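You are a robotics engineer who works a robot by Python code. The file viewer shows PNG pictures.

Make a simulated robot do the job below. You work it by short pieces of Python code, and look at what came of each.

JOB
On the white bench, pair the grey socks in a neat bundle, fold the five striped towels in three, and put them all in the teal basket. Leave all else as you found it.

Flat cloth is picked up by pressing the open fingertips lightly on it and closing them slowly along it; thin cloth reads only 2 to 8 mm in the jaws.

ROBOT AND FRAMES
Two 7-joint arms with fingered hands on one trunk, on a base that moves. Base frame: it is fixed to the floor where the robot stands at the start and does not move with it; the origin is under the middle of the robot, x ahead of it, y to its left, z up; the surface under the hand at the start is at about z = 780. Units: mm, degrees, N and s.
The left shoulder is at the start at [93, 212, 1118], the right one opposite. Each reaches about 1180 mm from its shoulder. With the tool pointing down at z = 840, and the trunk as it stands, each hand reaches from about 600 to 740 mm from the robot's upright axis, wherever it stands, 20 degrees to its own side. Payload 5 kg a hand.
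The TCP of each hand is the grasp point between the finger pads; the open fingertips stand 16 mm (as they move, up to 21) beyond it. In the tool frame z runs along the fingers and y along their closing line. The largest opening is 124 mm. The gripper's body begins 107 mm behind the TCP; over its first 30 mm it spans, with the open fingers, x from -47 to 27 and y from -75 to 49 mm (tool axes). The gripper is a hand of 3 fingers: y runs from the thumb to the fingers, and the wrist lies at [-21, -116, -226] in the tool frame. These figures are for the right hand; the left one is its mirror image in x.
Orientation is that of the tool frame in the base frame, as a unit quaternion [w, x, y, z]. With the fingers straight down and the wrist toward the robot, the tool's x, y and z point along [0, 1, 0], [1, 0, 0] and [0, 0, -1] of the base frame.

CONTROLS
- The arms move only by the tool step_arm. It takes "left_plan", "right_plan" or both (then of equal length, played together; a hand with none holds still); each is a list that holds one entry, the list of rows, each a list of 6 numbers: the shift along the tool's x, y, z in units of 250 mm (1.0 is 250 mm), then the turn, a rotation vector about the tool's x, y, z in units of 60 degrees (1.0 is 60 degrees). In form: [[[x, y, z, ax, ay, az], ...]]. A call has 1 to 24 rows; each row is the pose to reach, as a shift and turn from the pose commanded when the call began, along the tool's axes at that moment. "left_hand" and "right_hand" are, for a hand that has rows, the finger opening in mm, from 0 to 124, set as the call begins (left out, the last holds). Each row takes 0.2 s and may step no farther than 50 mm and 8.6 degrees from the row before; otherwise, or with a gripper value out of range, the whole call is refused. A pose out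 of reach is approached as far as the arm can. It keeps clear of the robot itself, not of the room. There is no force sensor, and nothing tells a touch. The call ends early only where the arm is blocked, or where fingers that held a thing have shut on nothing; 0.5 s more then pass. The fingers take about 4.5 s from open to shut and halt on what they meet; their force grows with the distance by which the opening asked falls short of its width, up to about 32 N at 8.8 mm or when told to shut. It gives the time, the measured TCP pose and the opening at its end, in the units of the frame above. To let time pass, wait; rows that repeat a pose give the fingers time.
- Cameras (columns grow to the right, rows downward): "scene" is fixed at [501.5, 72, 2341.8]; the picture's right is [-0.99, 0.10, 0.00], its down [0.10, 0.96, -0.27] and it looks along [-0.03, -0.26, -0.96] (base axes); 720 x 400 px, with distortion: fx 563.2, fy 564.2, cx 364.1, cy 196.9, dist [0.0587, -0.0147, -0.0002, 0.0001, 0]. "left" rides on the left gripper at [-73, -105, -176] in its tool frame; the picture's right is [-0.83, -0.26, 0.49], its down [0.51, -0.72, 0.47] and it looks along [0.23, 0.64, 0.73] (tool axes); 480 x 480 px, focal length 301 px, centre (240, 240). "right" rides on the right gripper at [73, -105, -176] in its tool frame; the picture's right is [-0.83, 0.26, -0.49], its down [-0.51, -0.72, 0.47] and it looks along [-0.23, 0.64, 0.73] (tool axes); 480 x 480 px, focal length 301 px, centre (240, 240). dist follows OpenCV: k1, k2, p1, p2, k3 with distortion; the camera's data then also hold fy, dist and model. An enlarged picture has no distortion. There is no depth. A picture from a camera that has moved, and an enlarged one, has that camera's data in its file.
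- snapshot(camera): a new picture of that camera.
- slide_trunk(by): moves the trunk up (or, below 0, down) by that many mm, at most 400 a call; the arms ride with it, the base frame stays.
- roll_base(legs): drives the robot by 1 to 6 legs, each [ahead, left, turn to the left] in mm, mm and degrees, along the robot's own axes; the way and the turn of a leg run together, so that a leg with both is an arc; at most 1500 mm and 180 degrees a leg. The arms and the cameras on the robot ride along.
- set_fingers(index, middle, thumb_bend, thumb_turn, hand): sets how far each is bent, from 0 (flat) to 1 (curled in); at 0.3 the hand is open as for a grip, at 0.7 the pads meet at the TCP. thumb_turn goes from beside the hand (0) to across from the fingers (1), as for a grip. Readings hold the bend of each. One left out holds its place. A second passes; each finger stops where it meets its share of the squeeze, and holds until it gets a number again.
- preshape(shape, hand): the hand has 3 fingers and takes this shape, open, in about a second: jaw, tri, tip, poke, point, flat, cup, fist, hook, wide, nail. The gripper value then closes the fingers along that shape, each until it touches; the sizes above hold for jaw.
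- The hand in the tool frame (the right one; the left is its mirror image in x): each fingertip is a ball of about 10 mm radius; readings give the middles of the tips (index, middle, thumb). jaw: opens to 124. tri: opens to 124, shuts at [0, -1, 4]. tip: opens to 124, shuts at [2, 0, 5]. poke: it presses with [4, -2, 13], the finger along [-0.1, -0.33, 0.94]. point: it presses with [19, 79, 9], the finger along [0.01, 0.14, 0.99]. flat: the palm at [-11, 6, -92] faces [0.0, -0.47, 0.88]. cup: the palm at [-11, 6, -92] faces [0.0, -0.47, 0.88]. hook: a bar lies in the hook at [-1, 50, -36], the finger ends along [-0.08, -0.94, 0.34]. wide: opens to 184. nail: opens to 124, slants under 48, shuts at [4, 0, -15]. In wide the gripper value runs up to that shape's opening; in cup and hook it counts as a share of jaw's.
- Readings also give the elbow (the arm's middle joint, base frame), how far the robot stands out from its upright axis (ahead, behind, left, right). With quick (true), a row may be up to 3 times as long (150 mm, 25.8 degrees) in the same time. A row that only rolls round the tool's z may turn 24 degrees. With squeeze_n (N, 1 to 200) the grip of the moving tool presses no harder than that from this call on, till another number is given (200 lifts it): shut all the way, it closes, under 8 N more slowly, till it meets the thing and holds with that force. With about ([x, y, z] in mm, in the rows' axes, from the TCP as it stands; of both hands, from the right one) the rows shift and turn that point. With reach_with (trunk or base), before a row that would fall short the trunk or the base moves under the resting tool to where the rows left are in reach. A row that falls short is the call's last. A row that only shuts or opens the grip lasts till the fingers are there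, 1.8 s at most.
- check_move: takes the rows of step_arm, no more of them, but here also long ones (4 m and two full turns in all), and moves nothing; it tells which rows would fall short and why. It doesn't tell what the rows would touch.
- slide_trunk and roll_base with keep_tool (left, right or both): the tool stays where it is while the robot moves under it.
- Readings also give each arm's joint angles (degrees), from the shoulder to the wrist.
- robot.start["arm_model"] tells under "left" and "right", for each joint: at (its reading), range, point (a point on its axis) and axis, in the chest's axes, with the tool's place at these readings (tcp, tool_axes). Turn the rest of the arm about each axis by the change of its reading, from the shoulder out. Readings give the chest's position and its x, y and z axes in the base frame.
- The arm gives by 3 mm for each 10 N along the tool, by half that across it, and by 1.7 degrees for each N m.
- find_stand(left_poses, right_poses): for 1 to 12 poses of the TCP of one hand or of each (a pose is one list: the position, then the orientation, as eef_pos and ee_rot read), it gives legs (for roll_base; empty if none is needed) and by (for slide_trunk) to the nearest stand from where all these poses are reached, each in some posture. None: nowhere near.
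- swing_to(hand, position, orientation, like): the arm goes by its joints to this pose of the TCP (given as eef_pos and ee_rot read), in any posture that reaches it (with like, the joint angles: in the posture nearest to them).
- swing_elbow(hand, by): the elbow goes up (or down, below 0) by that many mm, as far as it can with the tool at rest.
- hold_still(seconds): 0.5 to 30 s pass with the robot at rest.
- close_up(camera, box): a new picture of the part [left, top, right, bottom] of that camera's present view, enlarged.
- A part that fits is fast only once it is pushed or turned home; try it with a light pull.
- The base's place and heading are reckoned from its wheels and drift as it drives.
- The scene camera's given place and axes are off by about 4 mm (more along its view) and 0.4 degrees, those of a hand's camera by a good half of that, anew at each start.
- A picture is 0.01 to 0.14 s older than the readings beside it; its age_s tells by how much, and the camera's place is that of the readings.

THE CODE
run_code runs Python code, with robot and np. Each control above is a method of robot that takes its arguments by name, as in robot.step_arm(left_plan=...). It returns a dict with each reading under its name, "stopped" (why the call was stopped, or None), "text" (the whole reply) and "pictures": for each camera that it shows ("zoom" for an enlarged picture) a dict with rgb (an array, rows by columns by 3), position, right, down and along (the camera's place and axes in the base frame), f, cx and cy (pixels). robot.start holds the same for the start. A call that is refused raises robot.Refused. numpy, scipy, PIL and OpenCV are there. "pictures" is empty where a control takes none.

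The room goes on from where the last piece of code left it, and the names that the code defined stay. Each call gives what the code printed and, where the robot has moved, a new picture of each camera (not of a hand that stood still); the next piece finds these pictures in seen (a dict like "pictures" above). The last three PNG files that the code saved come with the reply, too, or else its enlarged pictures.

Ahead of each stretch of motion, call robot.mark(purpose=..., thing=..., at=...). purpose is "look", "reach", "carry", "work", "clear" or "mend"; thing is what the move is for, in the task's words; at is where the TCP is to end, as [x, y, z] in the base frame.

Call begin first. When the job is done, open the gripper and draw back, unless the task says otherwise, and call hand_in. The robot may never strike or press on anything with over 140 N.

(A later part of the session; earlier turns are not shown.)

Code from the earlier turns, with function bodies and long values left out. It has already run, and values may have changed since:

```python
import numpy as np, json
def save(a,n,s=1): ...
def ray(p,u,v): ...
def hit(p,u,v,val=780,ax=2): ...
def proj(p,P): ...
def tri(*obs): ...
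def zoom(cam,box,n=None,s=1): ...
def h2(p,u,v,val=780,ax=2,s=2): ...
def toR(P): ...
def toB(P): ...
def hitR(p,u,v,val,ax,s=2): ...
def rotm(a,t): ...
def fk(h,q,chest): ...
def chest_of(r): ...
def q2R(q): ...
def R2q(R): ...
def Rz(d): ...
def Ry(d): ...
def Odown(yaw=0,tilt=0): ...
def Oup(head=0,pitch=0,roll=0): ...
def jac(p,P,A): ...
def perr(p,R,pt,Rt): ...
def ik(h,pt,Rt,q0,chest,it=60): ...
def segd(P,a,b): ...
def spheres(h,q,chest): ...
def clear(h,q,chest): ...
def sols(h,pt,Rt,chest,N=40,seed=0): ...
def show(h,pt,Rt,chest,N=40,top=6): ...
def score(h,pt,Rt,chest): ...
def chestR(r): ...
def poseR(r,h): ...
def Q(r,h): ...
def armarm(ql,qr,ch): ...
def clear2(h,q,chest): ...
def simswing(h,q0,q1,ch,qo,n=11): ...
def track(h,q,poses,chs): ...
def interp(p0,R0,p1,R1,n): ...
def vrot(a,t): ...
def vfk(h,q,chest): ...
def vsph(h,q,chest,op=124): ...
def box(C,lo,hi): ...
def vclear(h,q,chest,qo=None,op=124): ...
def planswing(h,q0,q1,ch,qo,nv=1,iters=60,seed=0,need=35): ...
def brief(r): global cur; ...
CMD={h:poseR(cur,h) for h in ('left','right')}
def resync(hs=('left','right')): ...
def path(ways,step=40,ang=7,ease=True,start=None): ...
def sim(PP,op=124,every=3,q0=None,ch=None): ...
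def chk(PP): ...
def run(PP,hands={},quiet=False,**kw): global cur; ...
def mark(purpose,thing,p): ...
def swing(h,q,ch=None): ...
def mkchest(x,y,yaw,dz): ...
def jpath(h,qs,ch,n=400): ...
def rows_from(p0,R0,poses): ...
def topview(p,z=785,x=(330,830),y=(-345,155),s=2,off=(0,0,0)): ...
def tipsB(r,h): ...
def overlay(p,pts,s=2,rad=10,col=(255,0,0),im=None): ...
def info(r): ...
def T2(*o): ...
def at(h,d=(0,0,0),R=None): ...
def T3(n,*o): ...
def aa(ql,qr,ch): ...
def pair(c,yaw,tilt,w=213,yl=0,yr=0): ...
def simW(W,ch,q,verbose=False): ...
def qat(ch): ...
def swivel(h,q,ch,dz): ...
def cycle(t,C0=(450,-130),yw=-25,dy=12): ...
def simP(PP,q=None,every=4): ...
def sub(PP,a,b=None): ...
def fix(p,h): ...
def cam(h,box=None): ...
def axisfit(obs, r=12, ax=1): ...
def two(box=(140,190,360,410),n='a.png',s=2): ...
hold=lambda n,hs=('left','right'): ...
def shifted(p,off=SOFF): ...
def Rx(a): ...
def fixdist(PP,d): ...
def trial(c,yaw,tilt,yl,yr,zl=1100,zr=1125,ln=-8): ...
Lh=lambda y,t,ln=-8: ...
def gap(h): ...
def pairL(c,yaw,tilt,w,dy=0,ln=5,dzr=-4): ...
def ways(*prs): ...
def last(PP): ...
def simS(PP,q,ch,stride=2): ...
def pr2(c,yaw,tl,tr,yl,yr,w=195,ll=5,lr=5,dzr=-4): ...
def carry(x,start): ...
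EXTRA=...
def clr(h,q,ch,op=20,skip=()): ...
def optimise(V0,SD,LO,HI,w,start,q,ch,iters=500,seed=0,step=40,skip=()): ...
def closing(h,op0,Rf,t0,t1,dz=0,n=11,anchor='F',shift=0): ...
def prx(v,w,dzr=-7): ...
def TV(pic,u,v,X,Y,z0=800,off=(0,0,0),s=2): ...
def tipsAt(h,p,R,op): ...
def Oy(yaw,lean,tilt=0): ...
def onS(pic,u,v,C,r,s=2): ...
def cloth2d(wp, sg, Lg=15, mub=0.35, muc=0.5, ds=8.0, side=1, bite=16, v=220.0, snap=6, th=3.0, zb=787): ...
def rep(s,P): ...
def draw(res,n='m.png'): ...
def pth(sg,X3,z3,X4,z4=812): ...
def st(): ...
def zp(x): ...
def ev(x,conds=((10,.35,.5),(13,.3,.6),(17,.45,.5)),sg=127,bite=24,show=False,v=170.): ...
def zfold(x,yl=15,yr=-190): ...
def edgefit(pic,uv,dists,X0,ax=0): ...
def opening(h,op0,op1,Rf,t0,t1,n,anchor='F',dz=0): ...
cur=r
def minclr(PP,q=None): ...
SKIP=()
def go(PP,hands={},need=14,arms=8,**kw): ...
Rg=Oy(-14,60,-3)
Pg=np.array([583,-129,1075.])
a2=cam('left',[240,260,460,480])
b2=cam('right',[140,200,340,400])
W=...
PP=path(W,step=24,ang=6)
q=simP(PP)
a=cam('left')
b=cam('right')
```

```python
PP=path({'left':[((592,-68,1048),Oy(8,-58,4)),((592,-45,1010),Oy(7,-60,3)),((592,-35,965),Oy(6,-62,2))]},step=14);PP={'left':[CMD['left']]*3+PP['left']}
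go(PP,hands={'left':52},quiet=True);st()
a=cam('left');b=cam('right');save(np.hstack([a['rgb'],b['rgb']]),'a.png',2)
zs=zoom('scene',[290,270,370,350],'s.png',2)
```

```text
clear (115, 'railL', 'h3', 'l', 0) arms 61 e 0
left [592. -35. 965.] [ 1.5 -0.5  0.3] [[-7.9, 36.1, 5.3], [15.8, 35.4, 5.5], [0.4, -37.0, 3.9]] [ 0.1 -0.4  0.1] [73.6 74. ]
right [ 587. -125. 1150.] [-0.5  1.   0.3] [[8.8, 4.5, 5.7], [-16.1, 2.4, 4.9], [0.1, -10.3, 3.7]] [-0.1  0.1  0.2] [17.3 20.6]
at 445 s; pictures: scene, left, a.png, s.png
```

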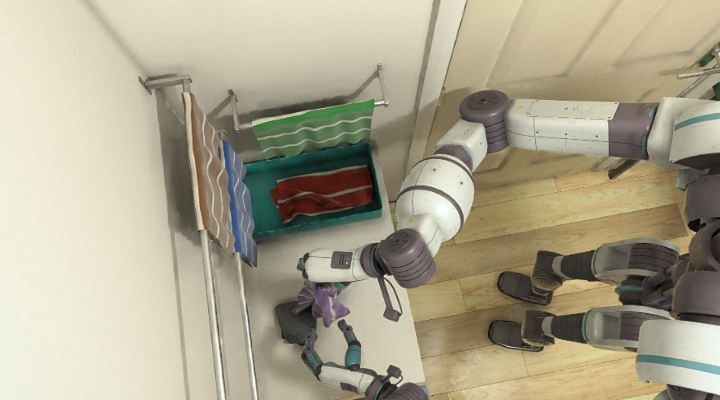

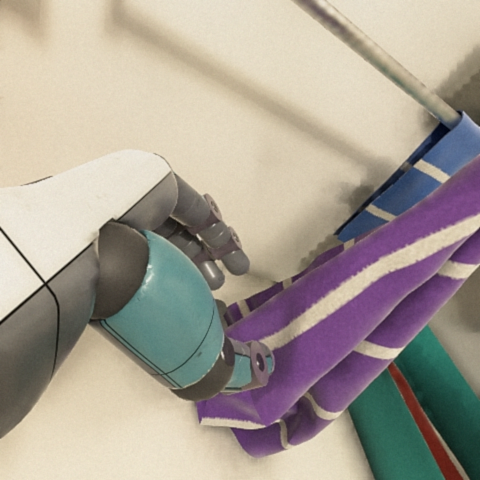

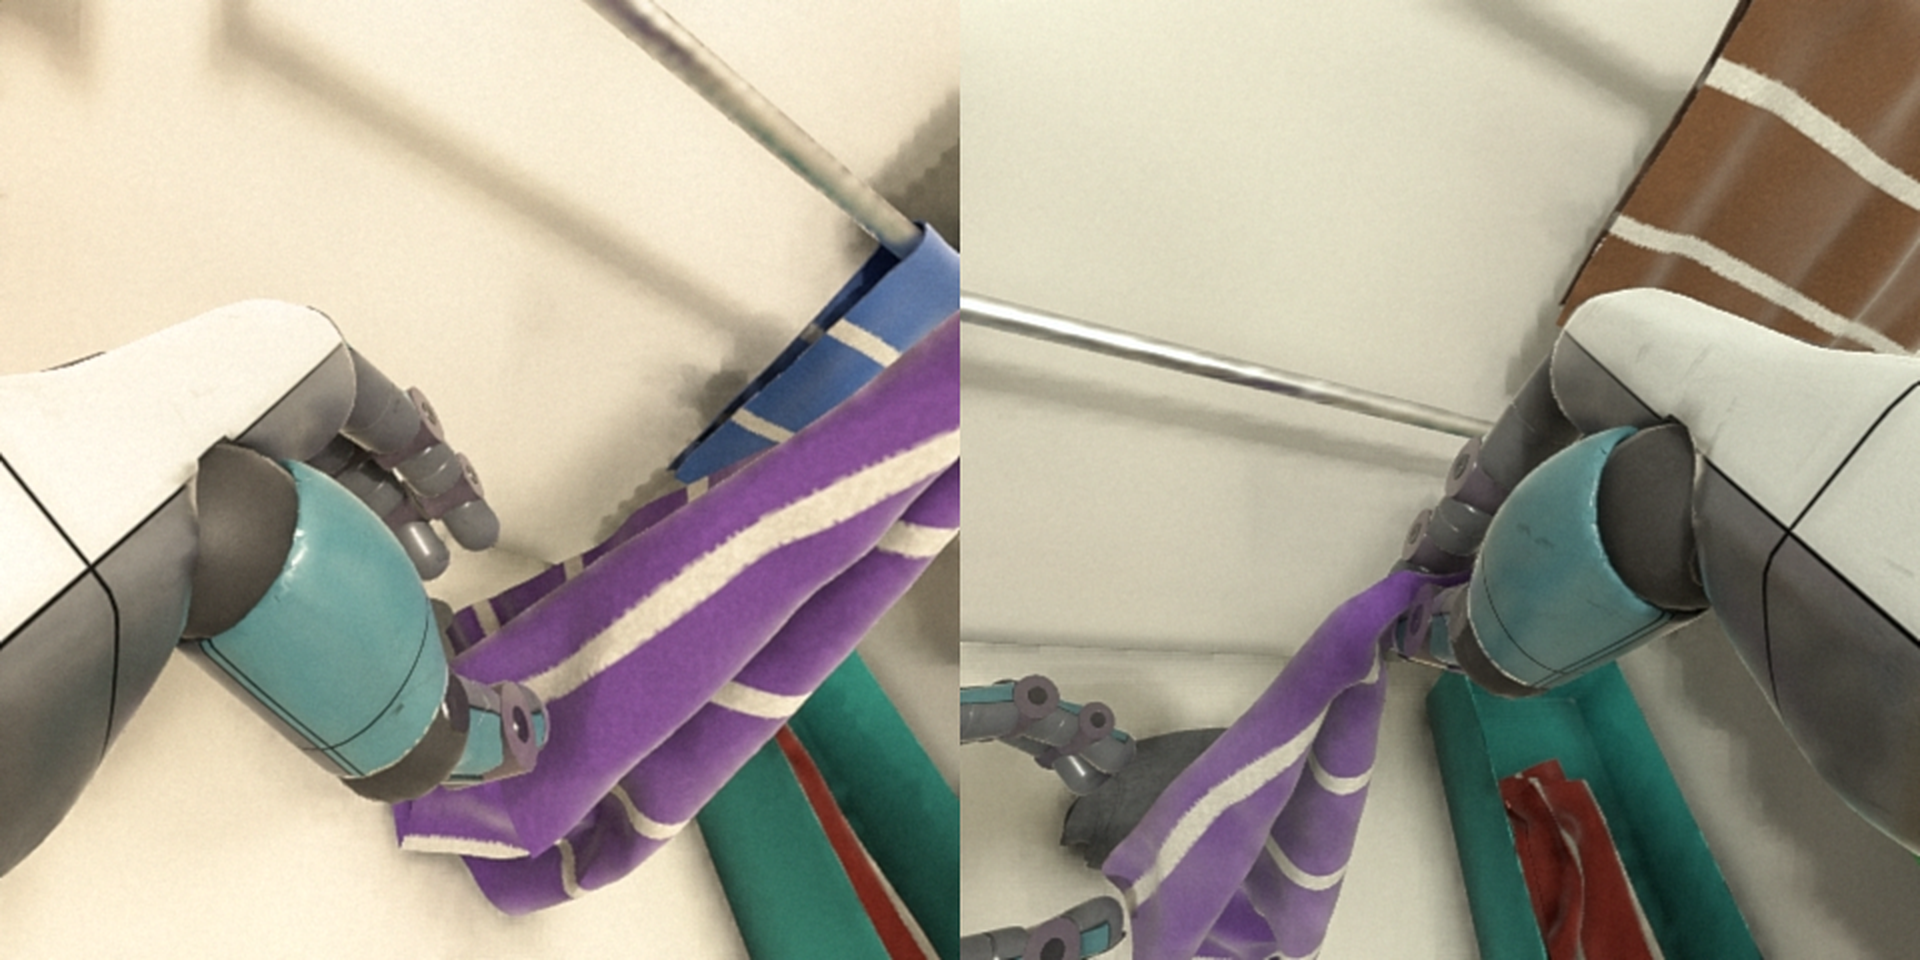

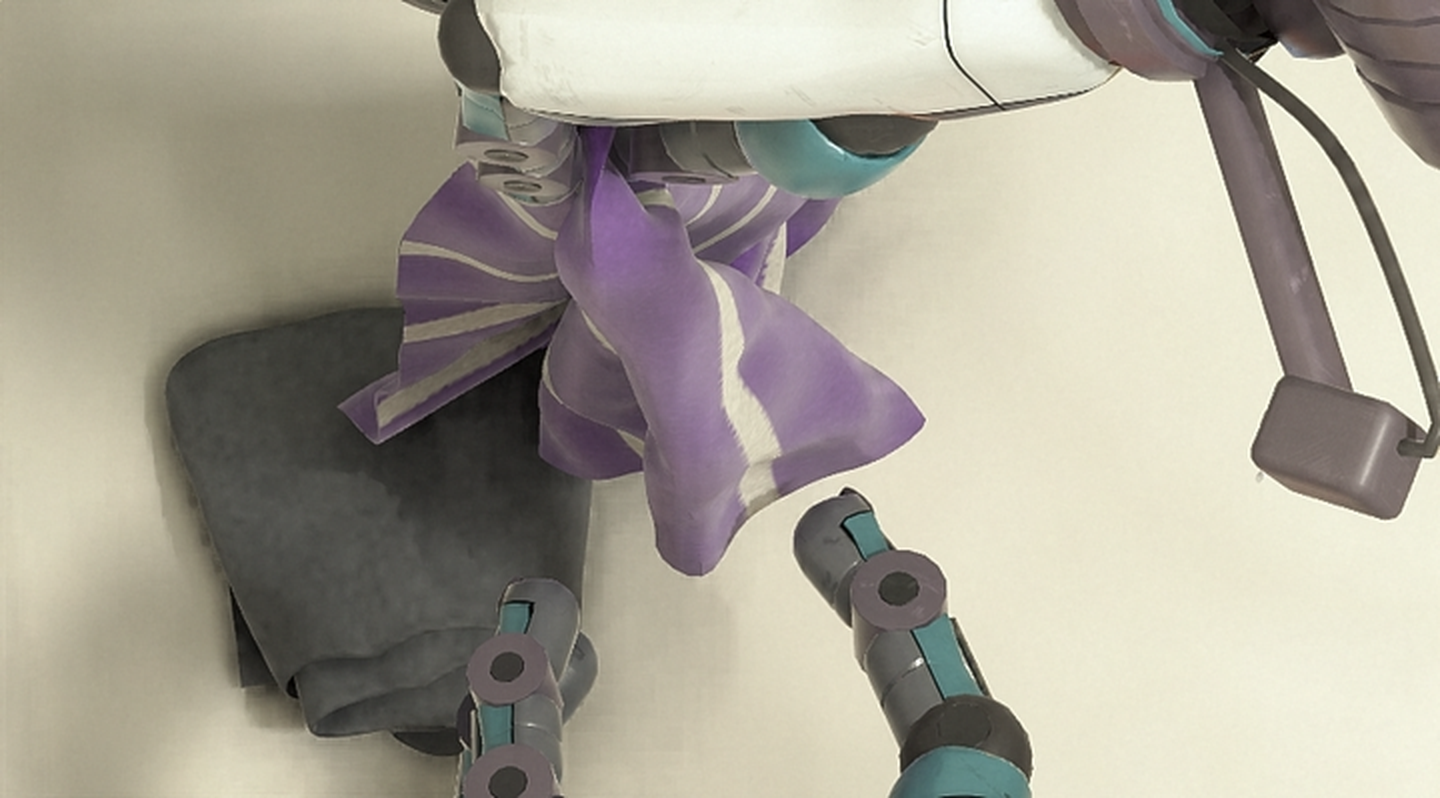

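```python
import inspect
st()
```

```text
left [592. -35. 965.] [ 1.5 -0.5  0.3] [[-7.9, 36.1, 5.3], [15.8, 35.4, 5.5], [0.4, -37.0, 3.9]] [ 0.1 -0.4  0.1] [73.6 74. ]
right [ 587. -125. 1150.] [-0.5  1.   0.3] [[8.8, 4.5, 5.7], [-16.1, 2.4, 4.9], [0.1, -10.3, 3.7]] [-0.1  0.1  0.2] [17.3 20.6]
at 445 s; pictures: none, as the robot has not moved
```

```python
a=cam('left');b=cam('right');save(np.hstack([a['rgb'],b['rgb']]),'a.png',2)
zs=zoom('scene',[240,230,420,400],'b.png',2);print(zs['rgb'].shape)
sc=robot.snapshot(camera='scene')['pictures']['scene'];save(sc['rgb'],'c.png',2)
```

```text
(399, 720, 3)
at 445 s; pictures: a.png, b.png, c.png
```

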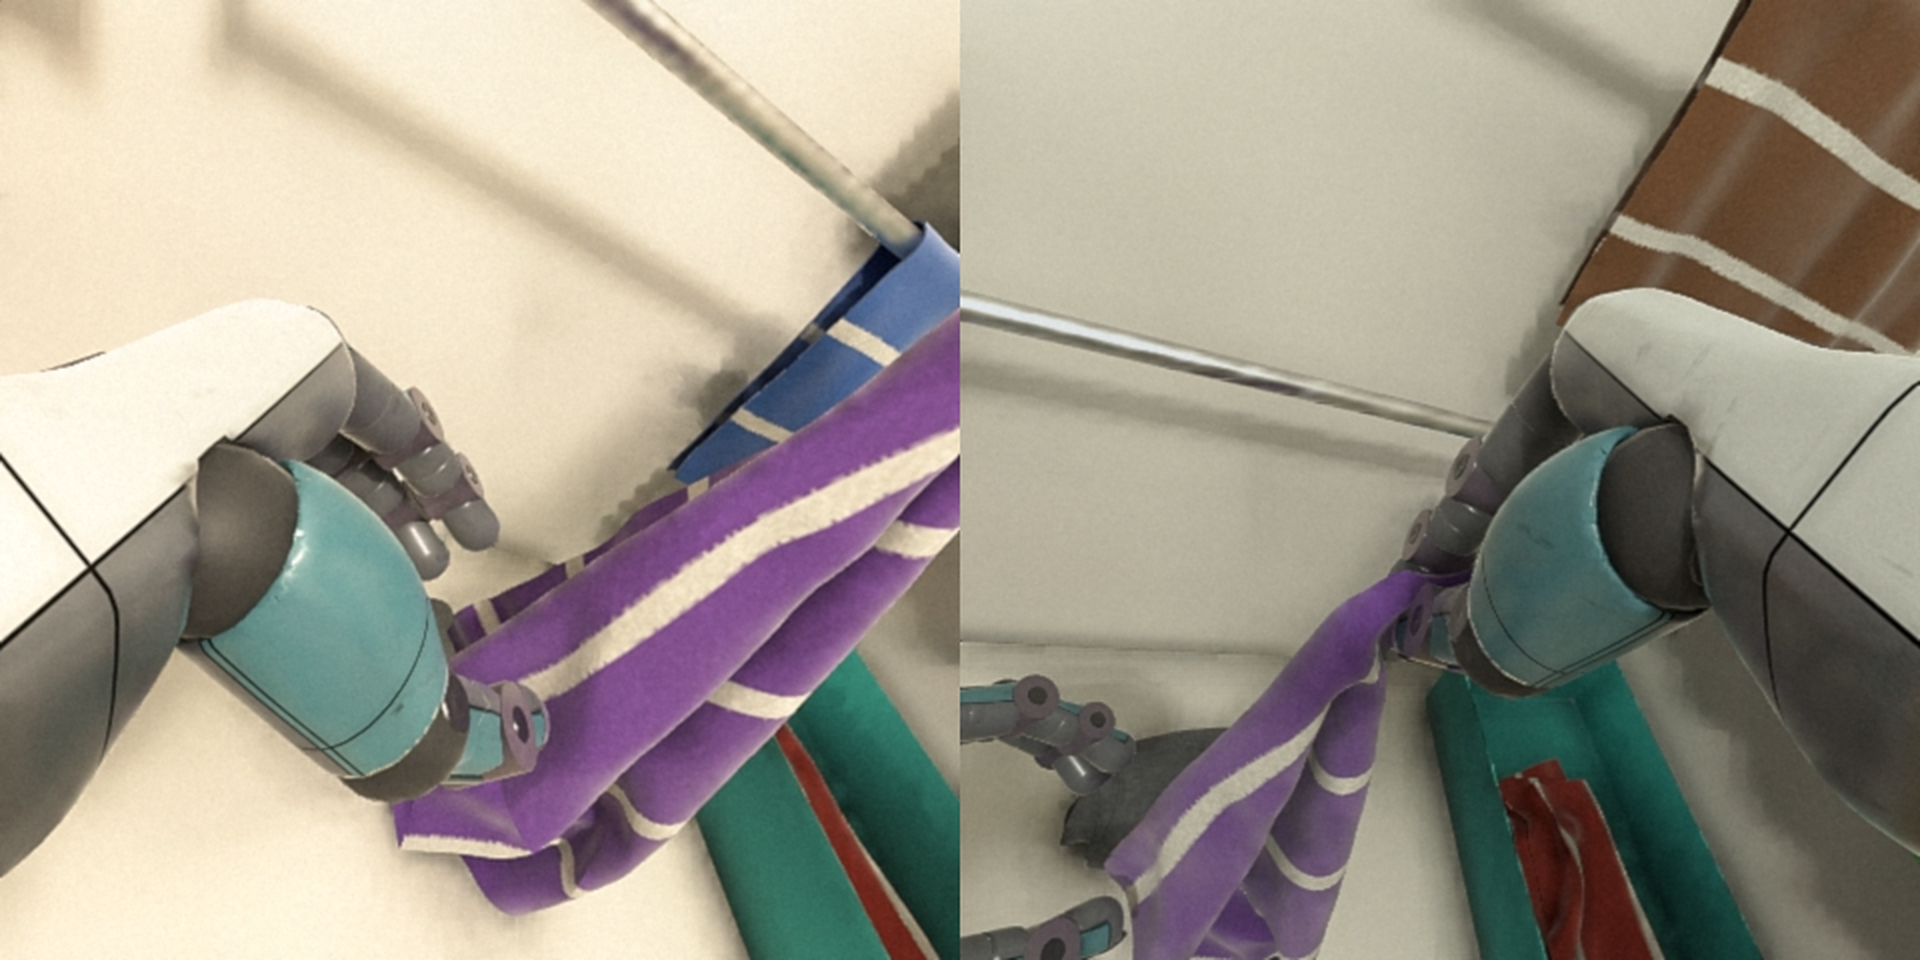

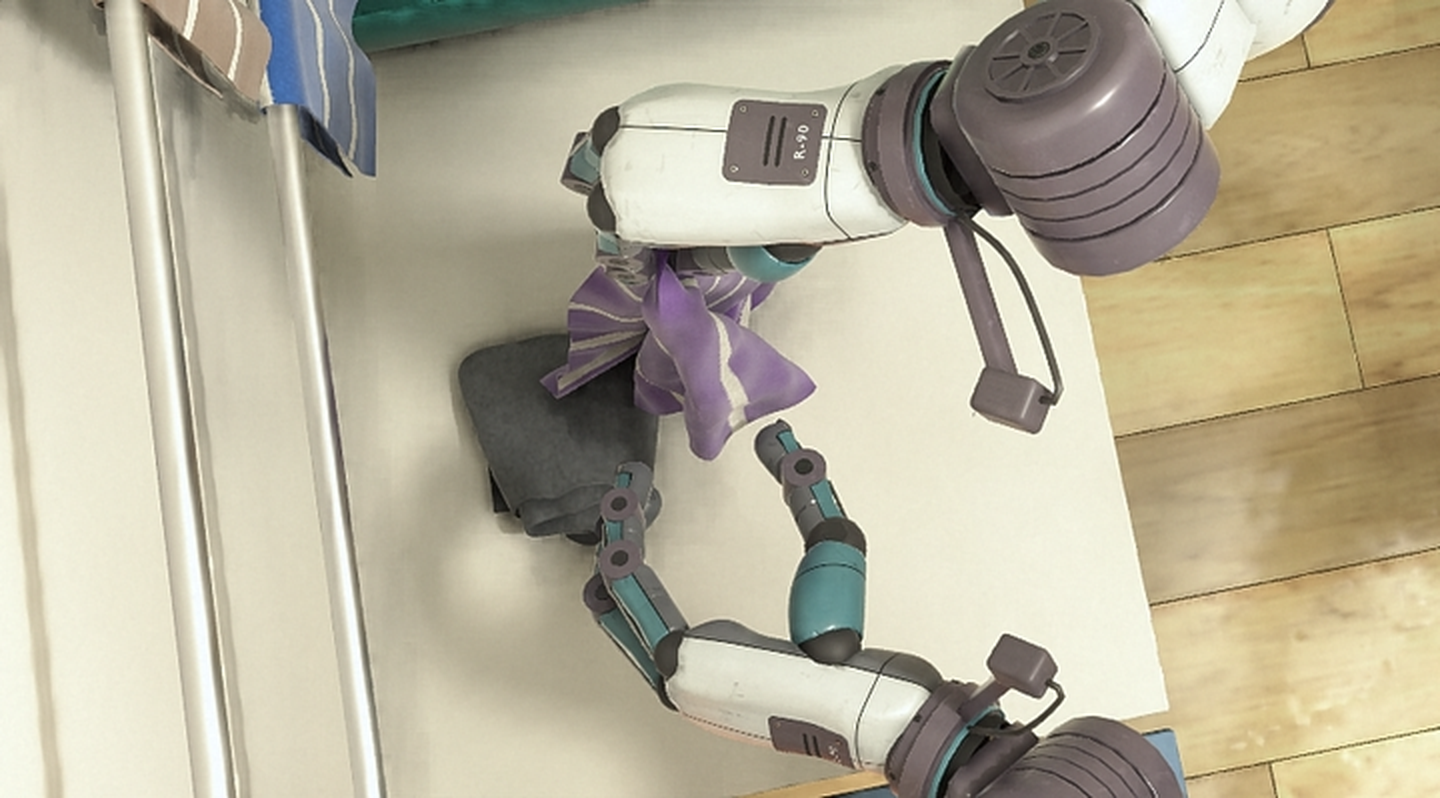

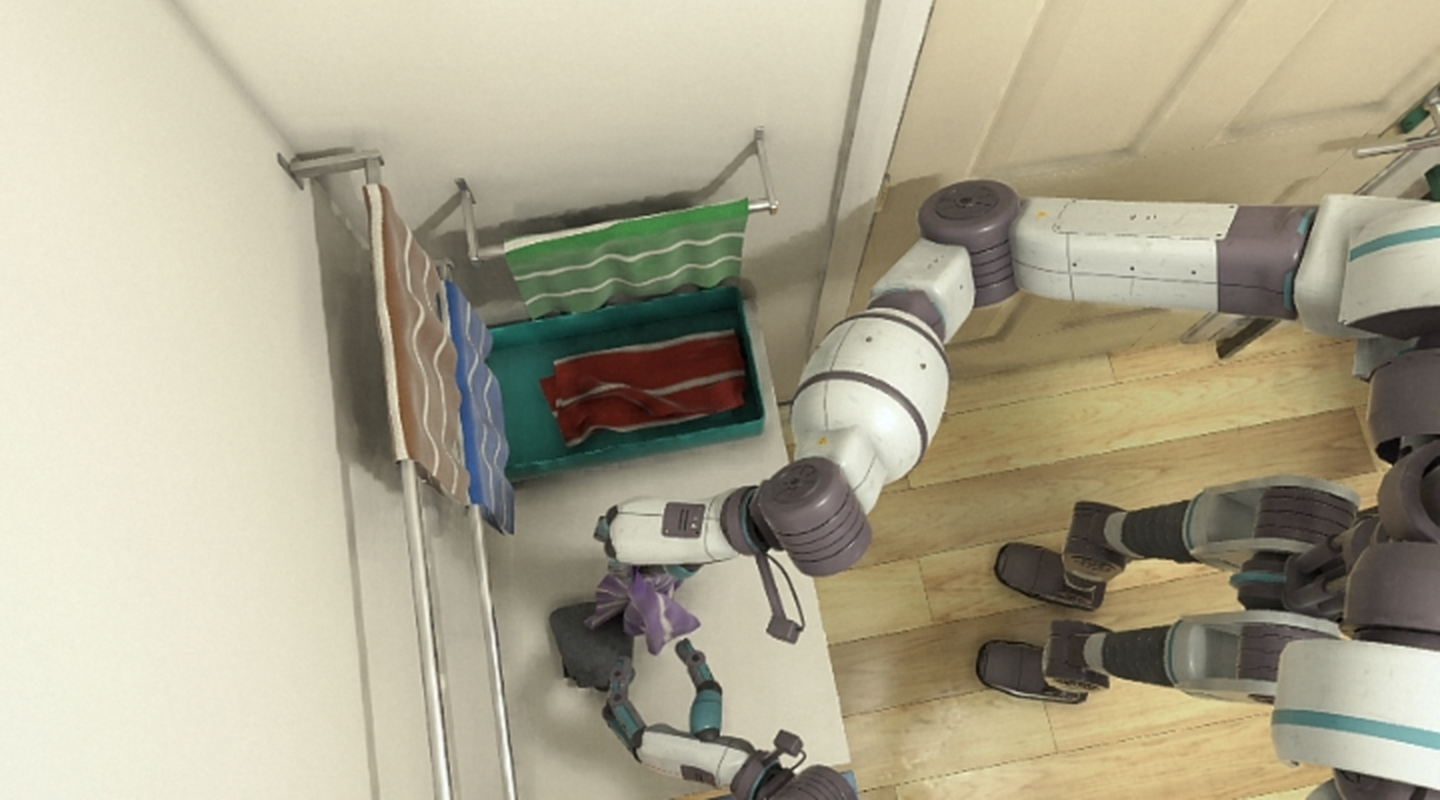

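```python
zz=shifted(zs)
T3('roll end',(zz,708,458),(b,1105-960,865))
T3('stripe end',(zz,735,428),(b,1135-960,893))
T3('tip 2',(zz,815,386),(a,400,845))
for h in CMD:
    p,R=poseR(cur,h);print(h,[np.round(p+R@np.array(t)) for t in cur[h+'_fingertips']])
def prj(pic,P,s=2): return np.round(proj(pic,toB(np.atleast_2d(np.array(P,float))))*s)
p,R=poseR(cur,'left');TP=[p+R@np.array(t) for t in cur['left_fingertips']]
print(prj(zz,TP),prj(b,TP),prj(a,TP))
a2=cam('left',[160,220,360,420]);b2=cam('right',[0,280,200,480]);save(np.hstack([a2['rgb'],b2['rgb']]),'a.png',2)
```

```text
roll end       [593.7 -43.2 897.3] [6.0, 6.0]
stripe end     [577.8 -57.8 899.4] [4.0, 4.0]
tip 2          [545.5 -70.4 844.2] [15.4, 15.4]
left [array([630., -39., 971.]), array([629., -28., 950.]), array([557., -44., 962.])]
right [array([ 595., -117., 1148.]), array([ 585., -140., 1144.]), array([ 579., -120., 1144.])]
[[632. 486.]
 [642. 508.]
 [775. 450.]] [[175. 730.]
 [148. 753.]
 [158. 899.]] [[474. 524.]
 [426. 554.]
 [509. 712.]]
at 445 s; pictures: a.png
```

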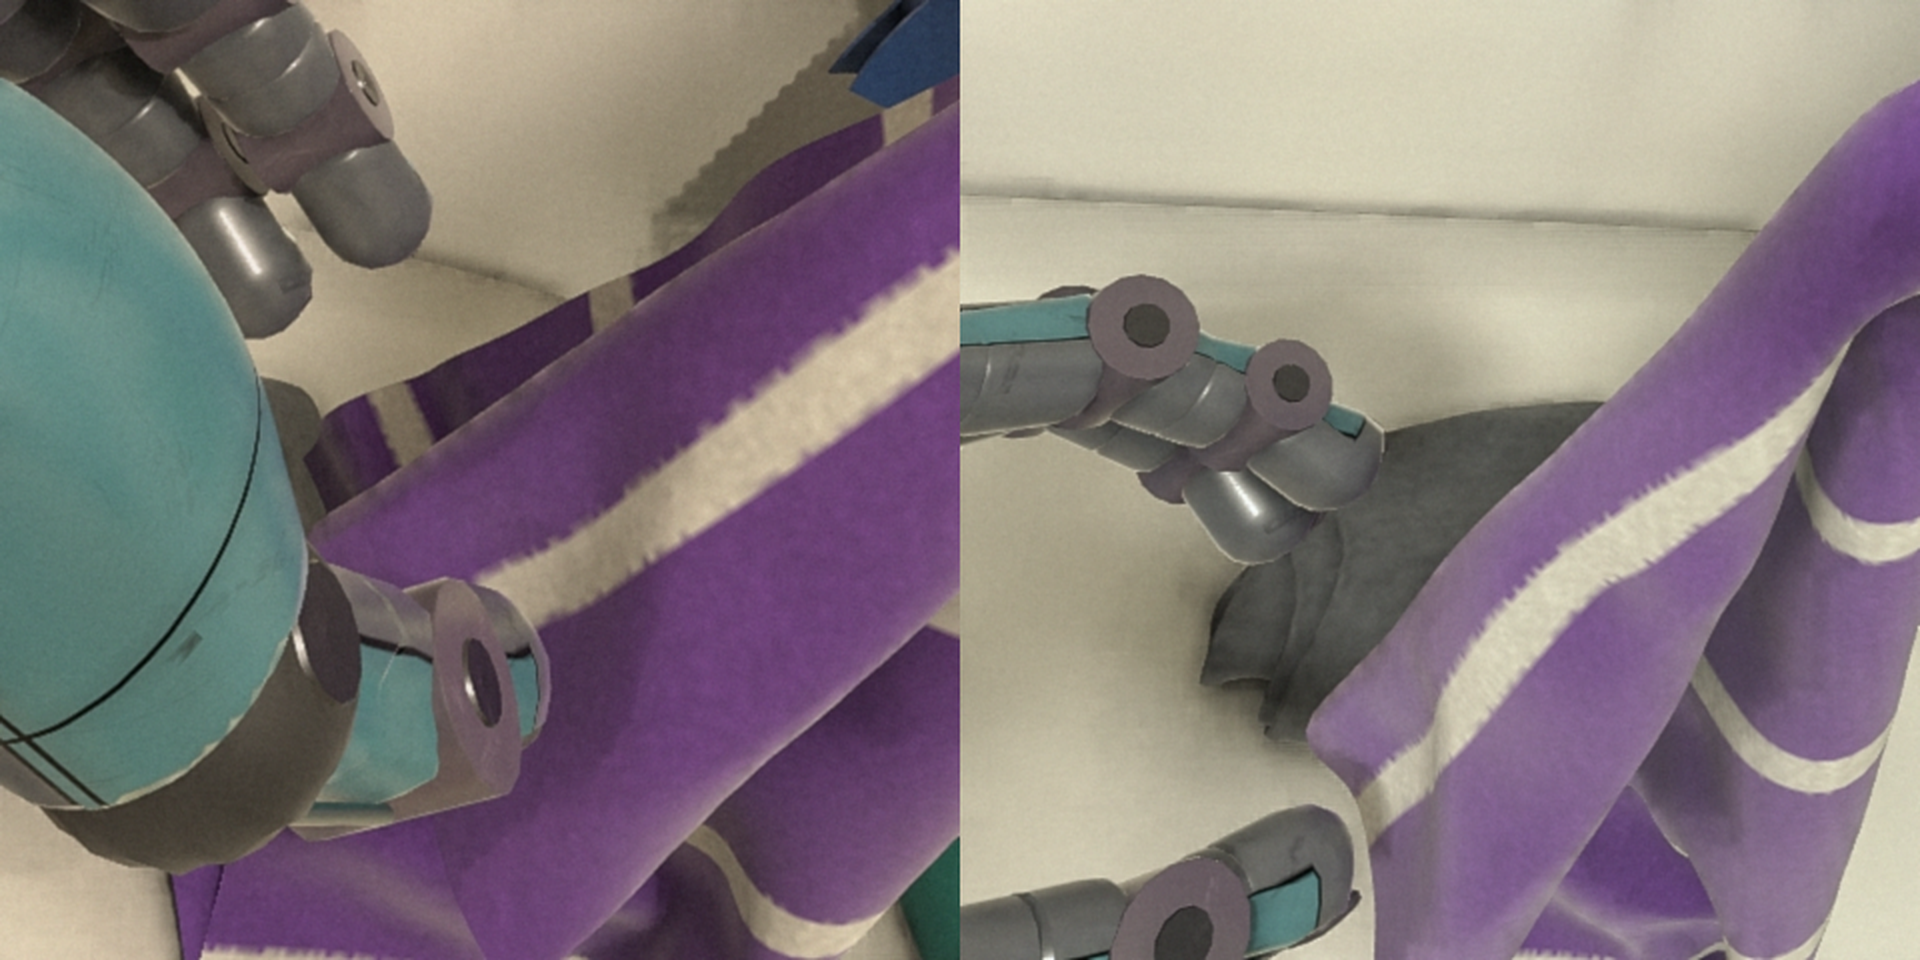

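```python
ROFF=np.array([3,-10,7.])   # right frame -> left frame
bs=shifted(b2,ROFF);print(prj(bs,TP))
bs=shifted(b2,-ROFF);print(prj(bs,TP))
for off in [(0,0,0),ROFF]:
    bs=shifted(b2,off)
    T3('roll end',(a2,305,538),(bs,1310-960,733),(zz,708,458))
    T3('roll end',(a2,305,538),(bs,1310-960,733))
    T3('idx',(a2,365,205),(bs,1325-960,460))
    T3('mid',(a2,255,280),(bs,1255-960,510))
```

```text
[[363. 438.]
 [297. 492.]
 [310. 853.]]
[[478. 379.]
 [410. 434.]
 [446. 777.]]
roll end       [589.  -42.2 930.3] [3.1, 8.5, 6.4]
roll end       [580.  -35.4 944.4] [3.1, 3.1]
idx            [614.7 -29.4 982.1] [1.3, 1.3]
mid            [612.2 -19.1 964.7] [0.4, 0.4]
roll end       [592.4 -46.8 925.6] [3.3, 3.6, 1.1]
roll end       [590.9 -45.7 927.9] [3.3, 3.3]
idx            [627.6 -38.9 970. ] [2.0, 2.0]
mid            [625.4 -27.9 950.4] [1.0, 1.0]
at 445 s; pictures: none, as the robot has not moved
```

```python
for uv in [(310,535),(400,480),(500,420),(600,350),(760,230)]: print(np.round(hitR(a2,*uv,592,0)))
mark('reach','purple towel',(589,-65,951))
PP=path({'left':[((589,-65,951),CMD['left'][1])]},step=12)
go(PP)
run(hold(9,['left']),{'left':0},squeeze_n=8)
st();a=cam('left',[160,220,360,420]);b=cam('right',[0,280,200,480]);save(np.hstack([a['rgb'],b['rgb']]),'a.png',2)
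```

```text
[592. -43. 932.]
[592. -49. 950.]
[592. -56. 969.]
[592. -61. 989.]
[ 592.  -67. 1018.]
clear (144, 'railL', 'h3', 'l', 0) arms 160 e 0
t 446.2 stopped: None | base [-129.4, -28.4, -20.1] trunk [-558.0, 5.0]
  left pR [591.  -65.3 951.1] z [0.13, -0.87, -0.47] y [0.99, 0.14, 0.02] open 50.8 q [ 18  56 -32 109   6 -24 120] elb [ 195.  486. 1097.]
  right pR [ 586.6 -123.9 1150.3] z [0.31, 0.06, -0.95] y [0.89, -0.37, 0.27] open 0.0 q [ 66   8 -60 103  13 -90  66] elb [ 150. -420. 1136.]
t 450.5 stopped: None | base [-129.4, -28.4, -20.1] trunk [-558.0, 5.0]
  left pR [590.9 -65.2 951.2] z [0.13, -0.87, -0.47] y [0.99, 0.14, 0.02] open 0.0 q [ 18  56 -32 110   6 -24 120] elb [ 195.  486. 1097.]
  right pR [ 586.5 -124.  1150.1] z [0.31, 0.06, -0.95] y [0.89, -0.37, 0.27] open 0.0 q [ 66   8 -60 103  13 -90  66] elb [ 150. -420. 1136.]
left [589. -65. 951.] [ 1.9 -0.2  0.2] [[-9.2, 7.6, 6.3], [14.9, 7.4, 5.0], [0.0, -11.4, 4.7]] [ 0.  -0.2  0.2] [21.2 24. ]
right [ 587. -125. 1150.] [-0.5  1.   0.1] [[8.8, 4.5, 5.7], [-16.1, 2.4, 4.9], [0.1, -10.3, 3.7]] [-0.1  0.1  0.2] [17.3 20.6]
at 451 s; pictures: scene, left, a.png
```

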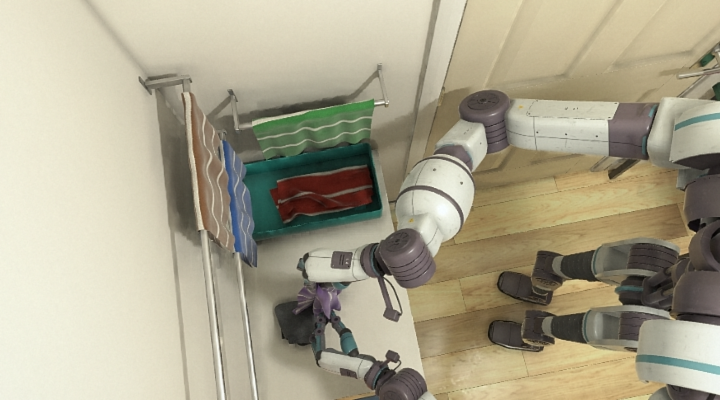

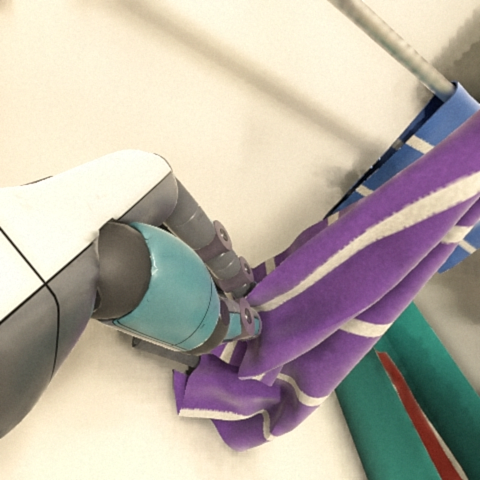

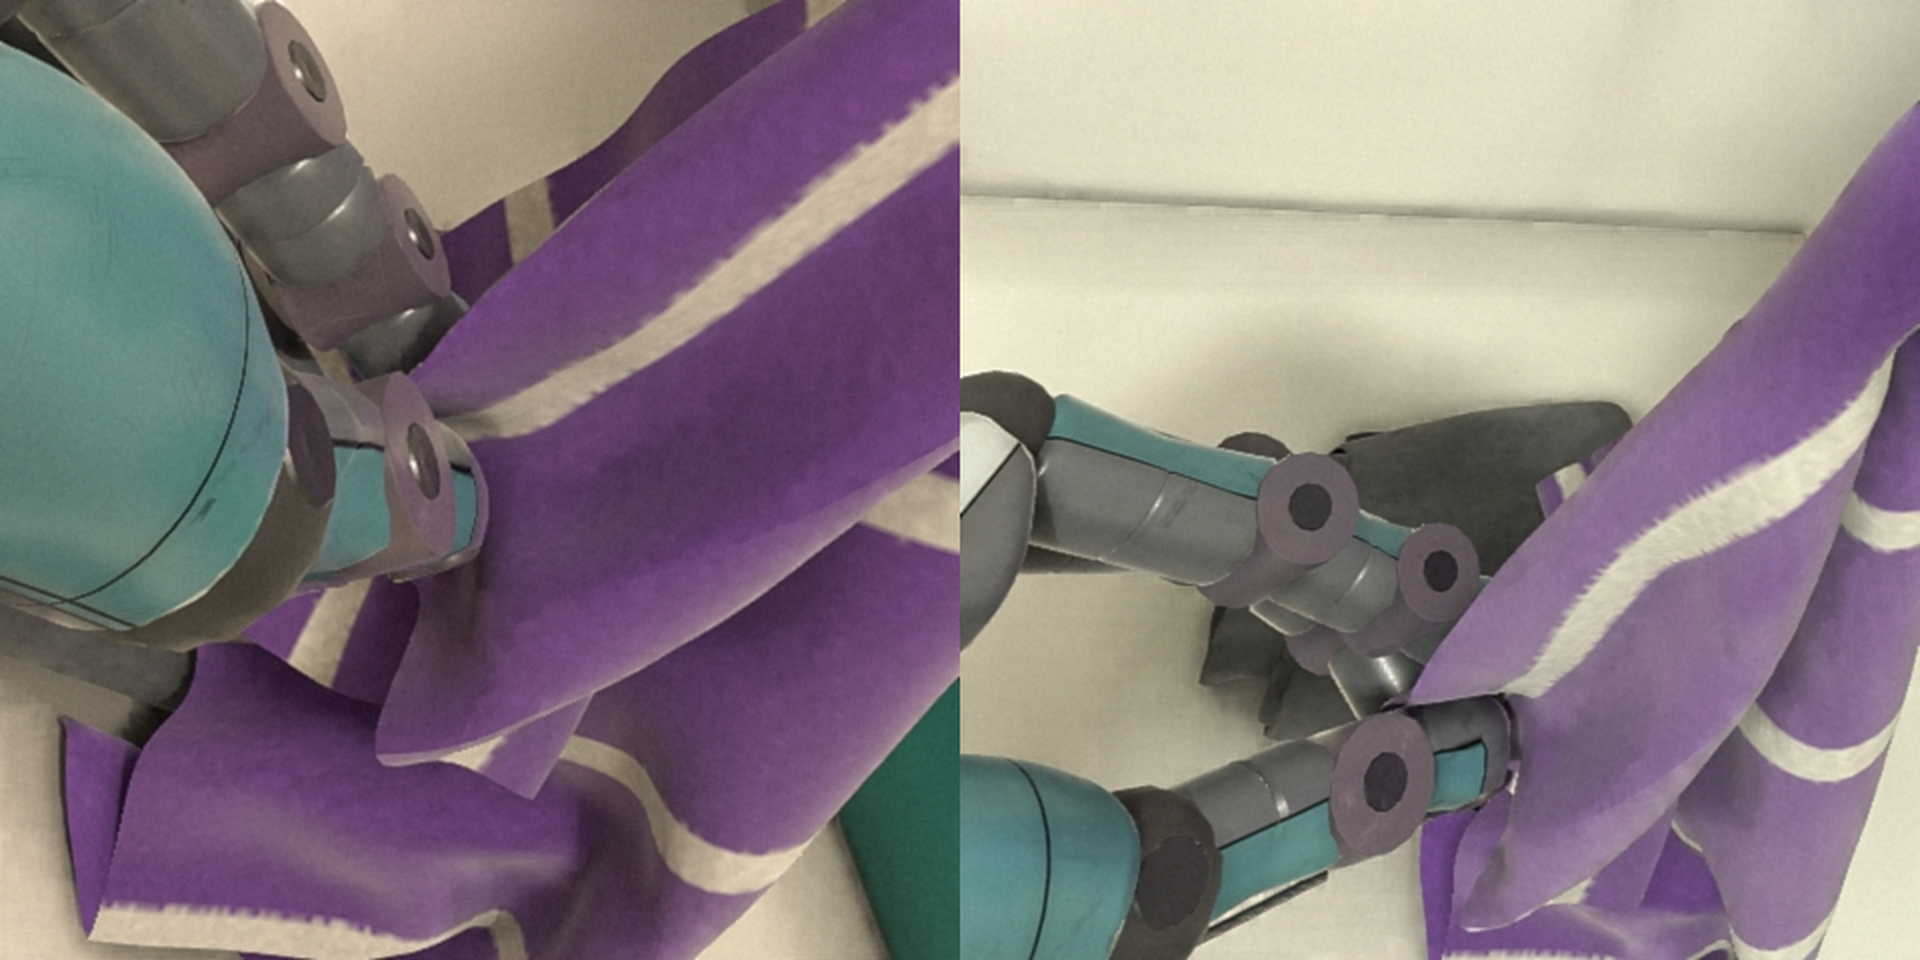

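```python
print(EXTRA,SKIP)
W={'left':[((595,-10,1020),Oy(2,-48,6)),((605,22,1110),Oy(-4,-24,12)),((615,25,1185),Lh(-8,16,-8))],
   'right':[((594,-145,1160),Oy(-21,8,16)),((602,-168,1170),Oy(-22,9,16)),((612,-178,1178),Oy(-23,10,16))]}
PP=path(W,step=28)
n=len(PP['left']);PP=fixdist(PP,np.linspace(207,203,n));print(n,minclr(PP))
for i in range(0,n,2): print(np.round(PP['left'][i][0]),np.round(PP['right'][i][0]))
print(simP(PP,None) if False else '')
```

```text
{'green': ((398, -482, 1048), (660, -445, 1248)), 'blue': ((722, -478, 948), (765, -208, 1135)), 'brown': ((722, -478, 1195), (765, -208, 1400))} ()
12 ((18, 'frame', 'elbow', 'r', 8), 34, np.float64(0.27339017379213004))
[589. -58. 957.] [ 588. -127. 1152.]
[592. -25. 988.] [ 591. -140. 1160.]
[ 596.    2. 1031.] [ 595. -153. 1166.]
[ 602.   20. 1080.] [ 599. -165. 1168.]
[ 608.   26. 1130.] [ 604. -174. 1173.]
[ 614.   26. 1176.] [ 611. -178. 1177.]

at 451 s; pictures: none, as the robot has not moved
```

```python
W={'left':[((595,-5,1020),Oy(2,-48,6)),((605,30,1110),Oy(-4,-24,12)),((615,33,1183),Lh(-8,16,-8))],
   'right':[((594,-140,1160),Oy(-22,9,16)),((602,-160,1170),Oy(-24,10,16)),((612,-170,1176),Oy(-25,10,16))]}
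PP=path(W,step=26);n=len(PP['left']);PP=fixdist(PP,np.linspace(207,203,n));simP(PP)
mark('mend','purple towel',(615,33,1183))
go(PP,squeeze_n=13);st()
a=cam('left');b=cam('right');save(np.hstack([a['rgb'],b['rgb']]),'a.png',2);zs=zoom('scene',[240,230,420,400],'b.png',2)
```

```text
sim n 13 e 0 clear (27, 'frame', 'elbow', 'r', 9) lim (19, 'l', 4, 9) arms (32, 'cam', 'cam', 12) |q6|min 24
    [ 56  70 -44 125  36 -74  71] [ 68   9 -57 100  13 -91  67] Relb [ 157. -429. 1156.]
clear (27, 'frame', 'elbow', 'r', 9) arms 32 e 0
t 453.6 stopped: None | base [-129.4, -28.4, -20.1] trunk [-558.0, 5.0]
  left pR [ 615.4   32.8 1183.6] z [0.27, -0.17, -0.95] y [0.95, -0.09, 0.29] open 0.0 q [ 56  70 -44 125  36 -74  71] elb [ 288.  508. 1272.]
  right pR [ 611.8 -168.2 1176. ] z [0.32, 0.03, -0.95] y [0.85, -0.45, 0.27] open 0.0 q [ 68   8 -57 100  13 -92  66] elb [ 156. -426. 1154.]
left [ 615.    32.9 1183. ] [ 0.4 -0.1  0.6] [[-9.2, 7.6, 6.3], [17.0, 6.5, 6.0], [-0.1, -9.1, 4.4]] [-0.1  0.1 -0. ] [19.1 23.2]
right [ 612.  -169.9 1176. ] [-0.2  1.7 -0. ] [[8.8, 4.5, 5.7], [-16.1, 2.4, 4.9], [0.1, -10.3, 3.7]] [-0.1  0.1 -0.1] [17.3 20.6]
at 455 s; pictures: scene, right, left, a.png, b.png
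```

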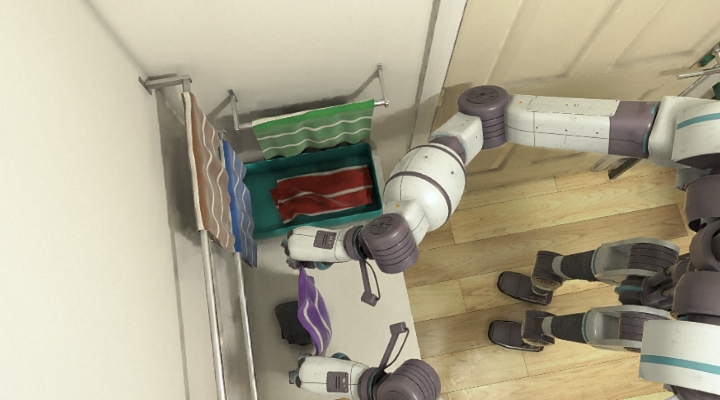

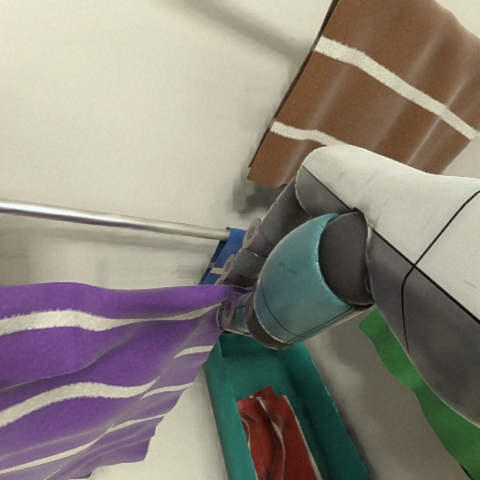

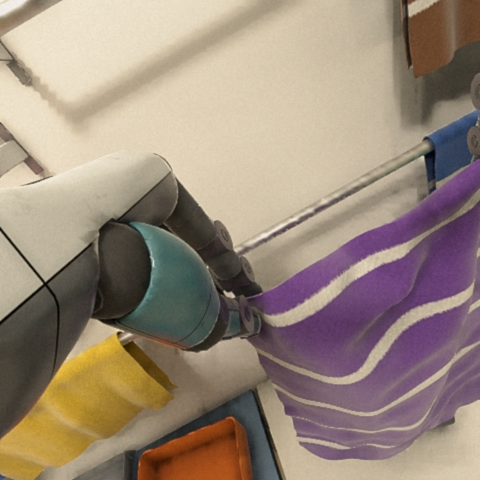

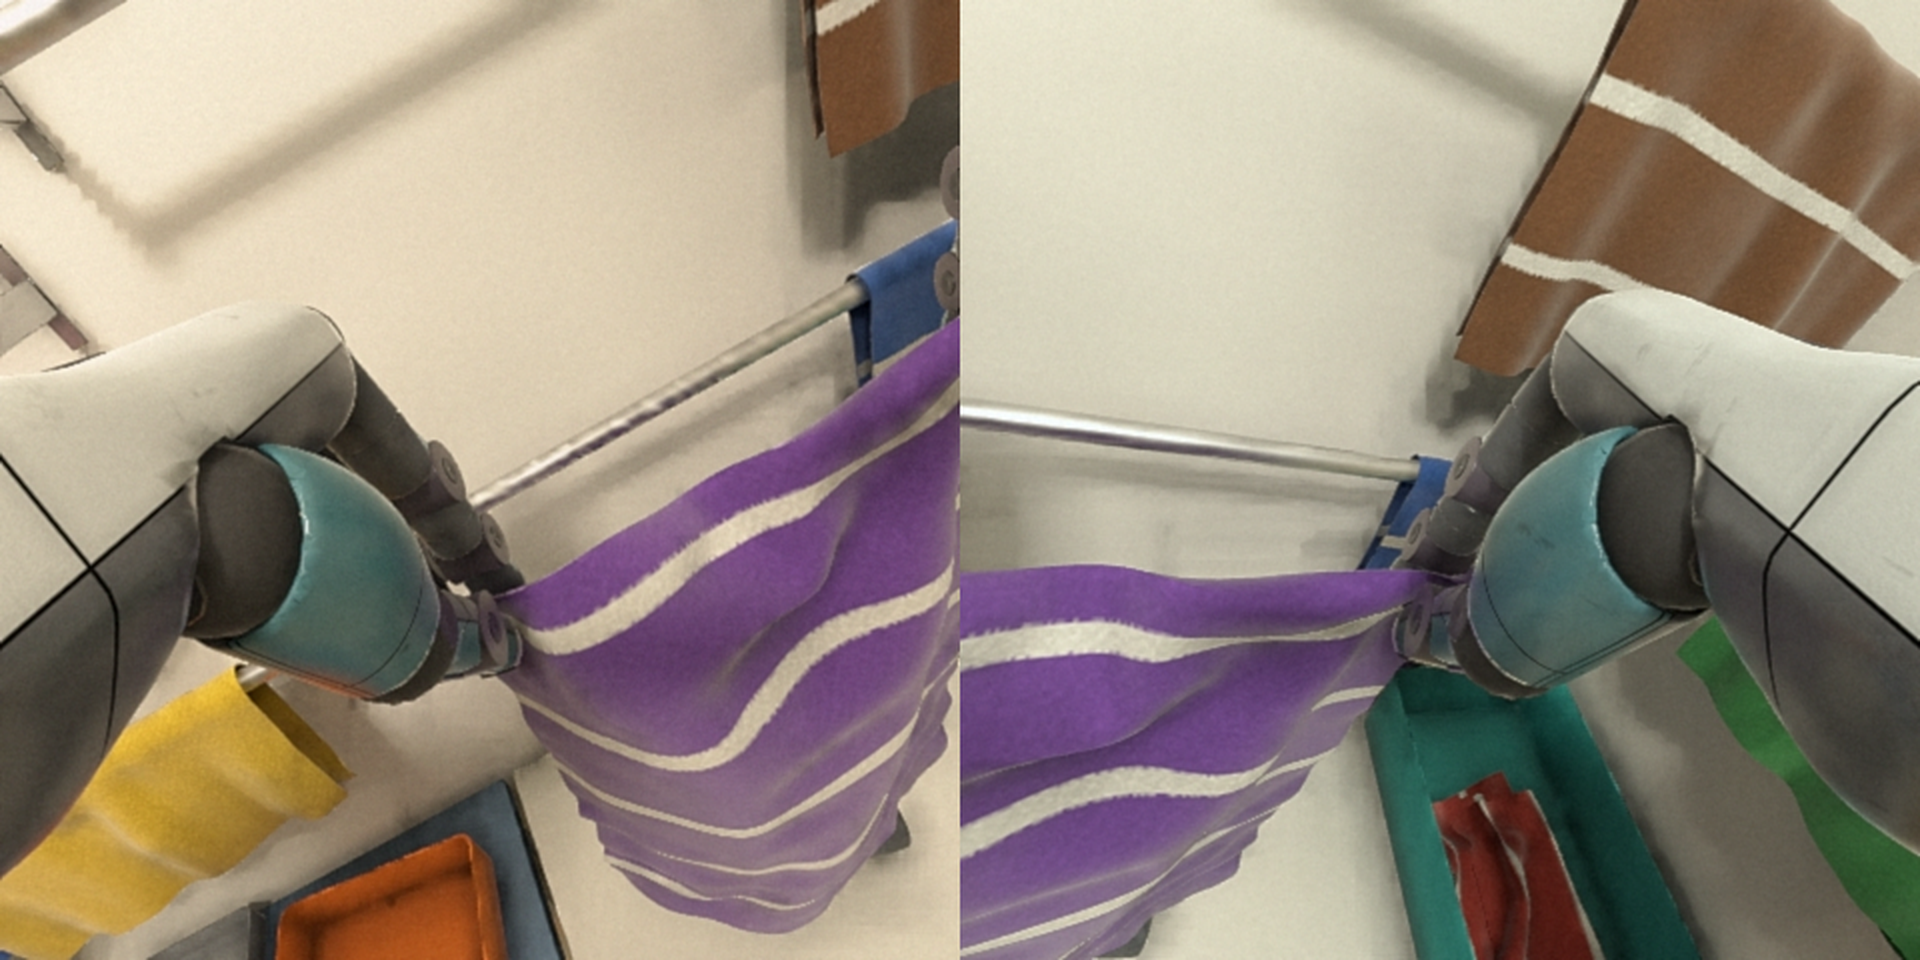

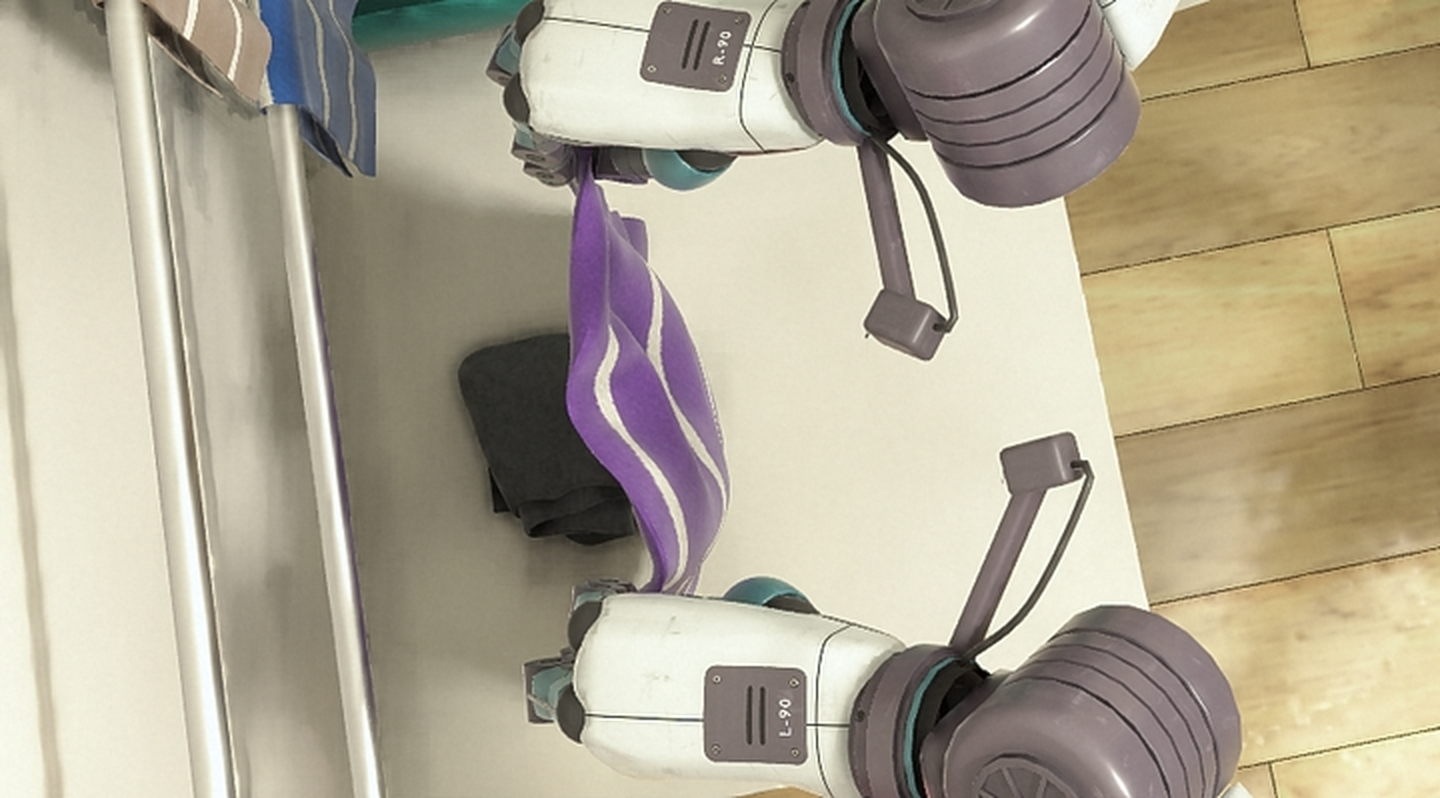

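```python
for uv in [(520,697),(582,797),(605,852),(608,862),(770,932),(640,895)]: print(uv,np.round(hitR(a,*uv,612,0)),np.round(hitR(a,*uv,595,0)))
def LR(X,z,t,yl=33,yr=-181,yawl=-8,yawr=-25,ll=-8,lr=10): return ((X,yl,z),Lh(yawl,t,ll)),((X-3,yr,z-7),Oy(yawr,lr,t))
W=ways(LR(655,1186,20,yr=-178),LR(672,1176,24),LR(660,1140,22),LR(600,1065,14,yl=28,yr=-186),LR(520,978,8,yl=22,yr=-192),LR(440,897,5,yl=20,yr=-194),LR(392,845,3,yl=20,yr=-194,yawr=-22,ll=-5,lr=6))
PP=path(W,step=24);simP(PP);print(minclr(PP))
```

```text
(520, 697) [ 612.   38. 1135.] [ 595.   34. 1156.]
(582, 797) [ 612.   42. 1050.] [ 595.   38. 1081.]
(605, 852) [612.  50. 994.] [ 595.   45. 1031.]
(608, 862) [612.  52. 983.] [ 595.   47. 1022.]
(770, 932) [612.  -7. 784.] [595.  -6. 845.]
(640, 895) [612.  50. 931.] [595.  45. 975.]
sim n 23 e 0 clear (-15, 'wallY', 'elbow', 'r', 21) lim (13, 'l', 4, 17) arms (33, 'cam', 'cam', 0) |q6|min 66
    [ 27  64 -61 131   4 -72  91] [ 41  27 -68 113   6 -79  72] Relb [ -64. -493. 1014.]
((-15, 'wallY', 'elbow', 'r', 21), 33, np.float64(0.29370670705777396))
at 455 s; pictures: none, as the robot has not moved
```

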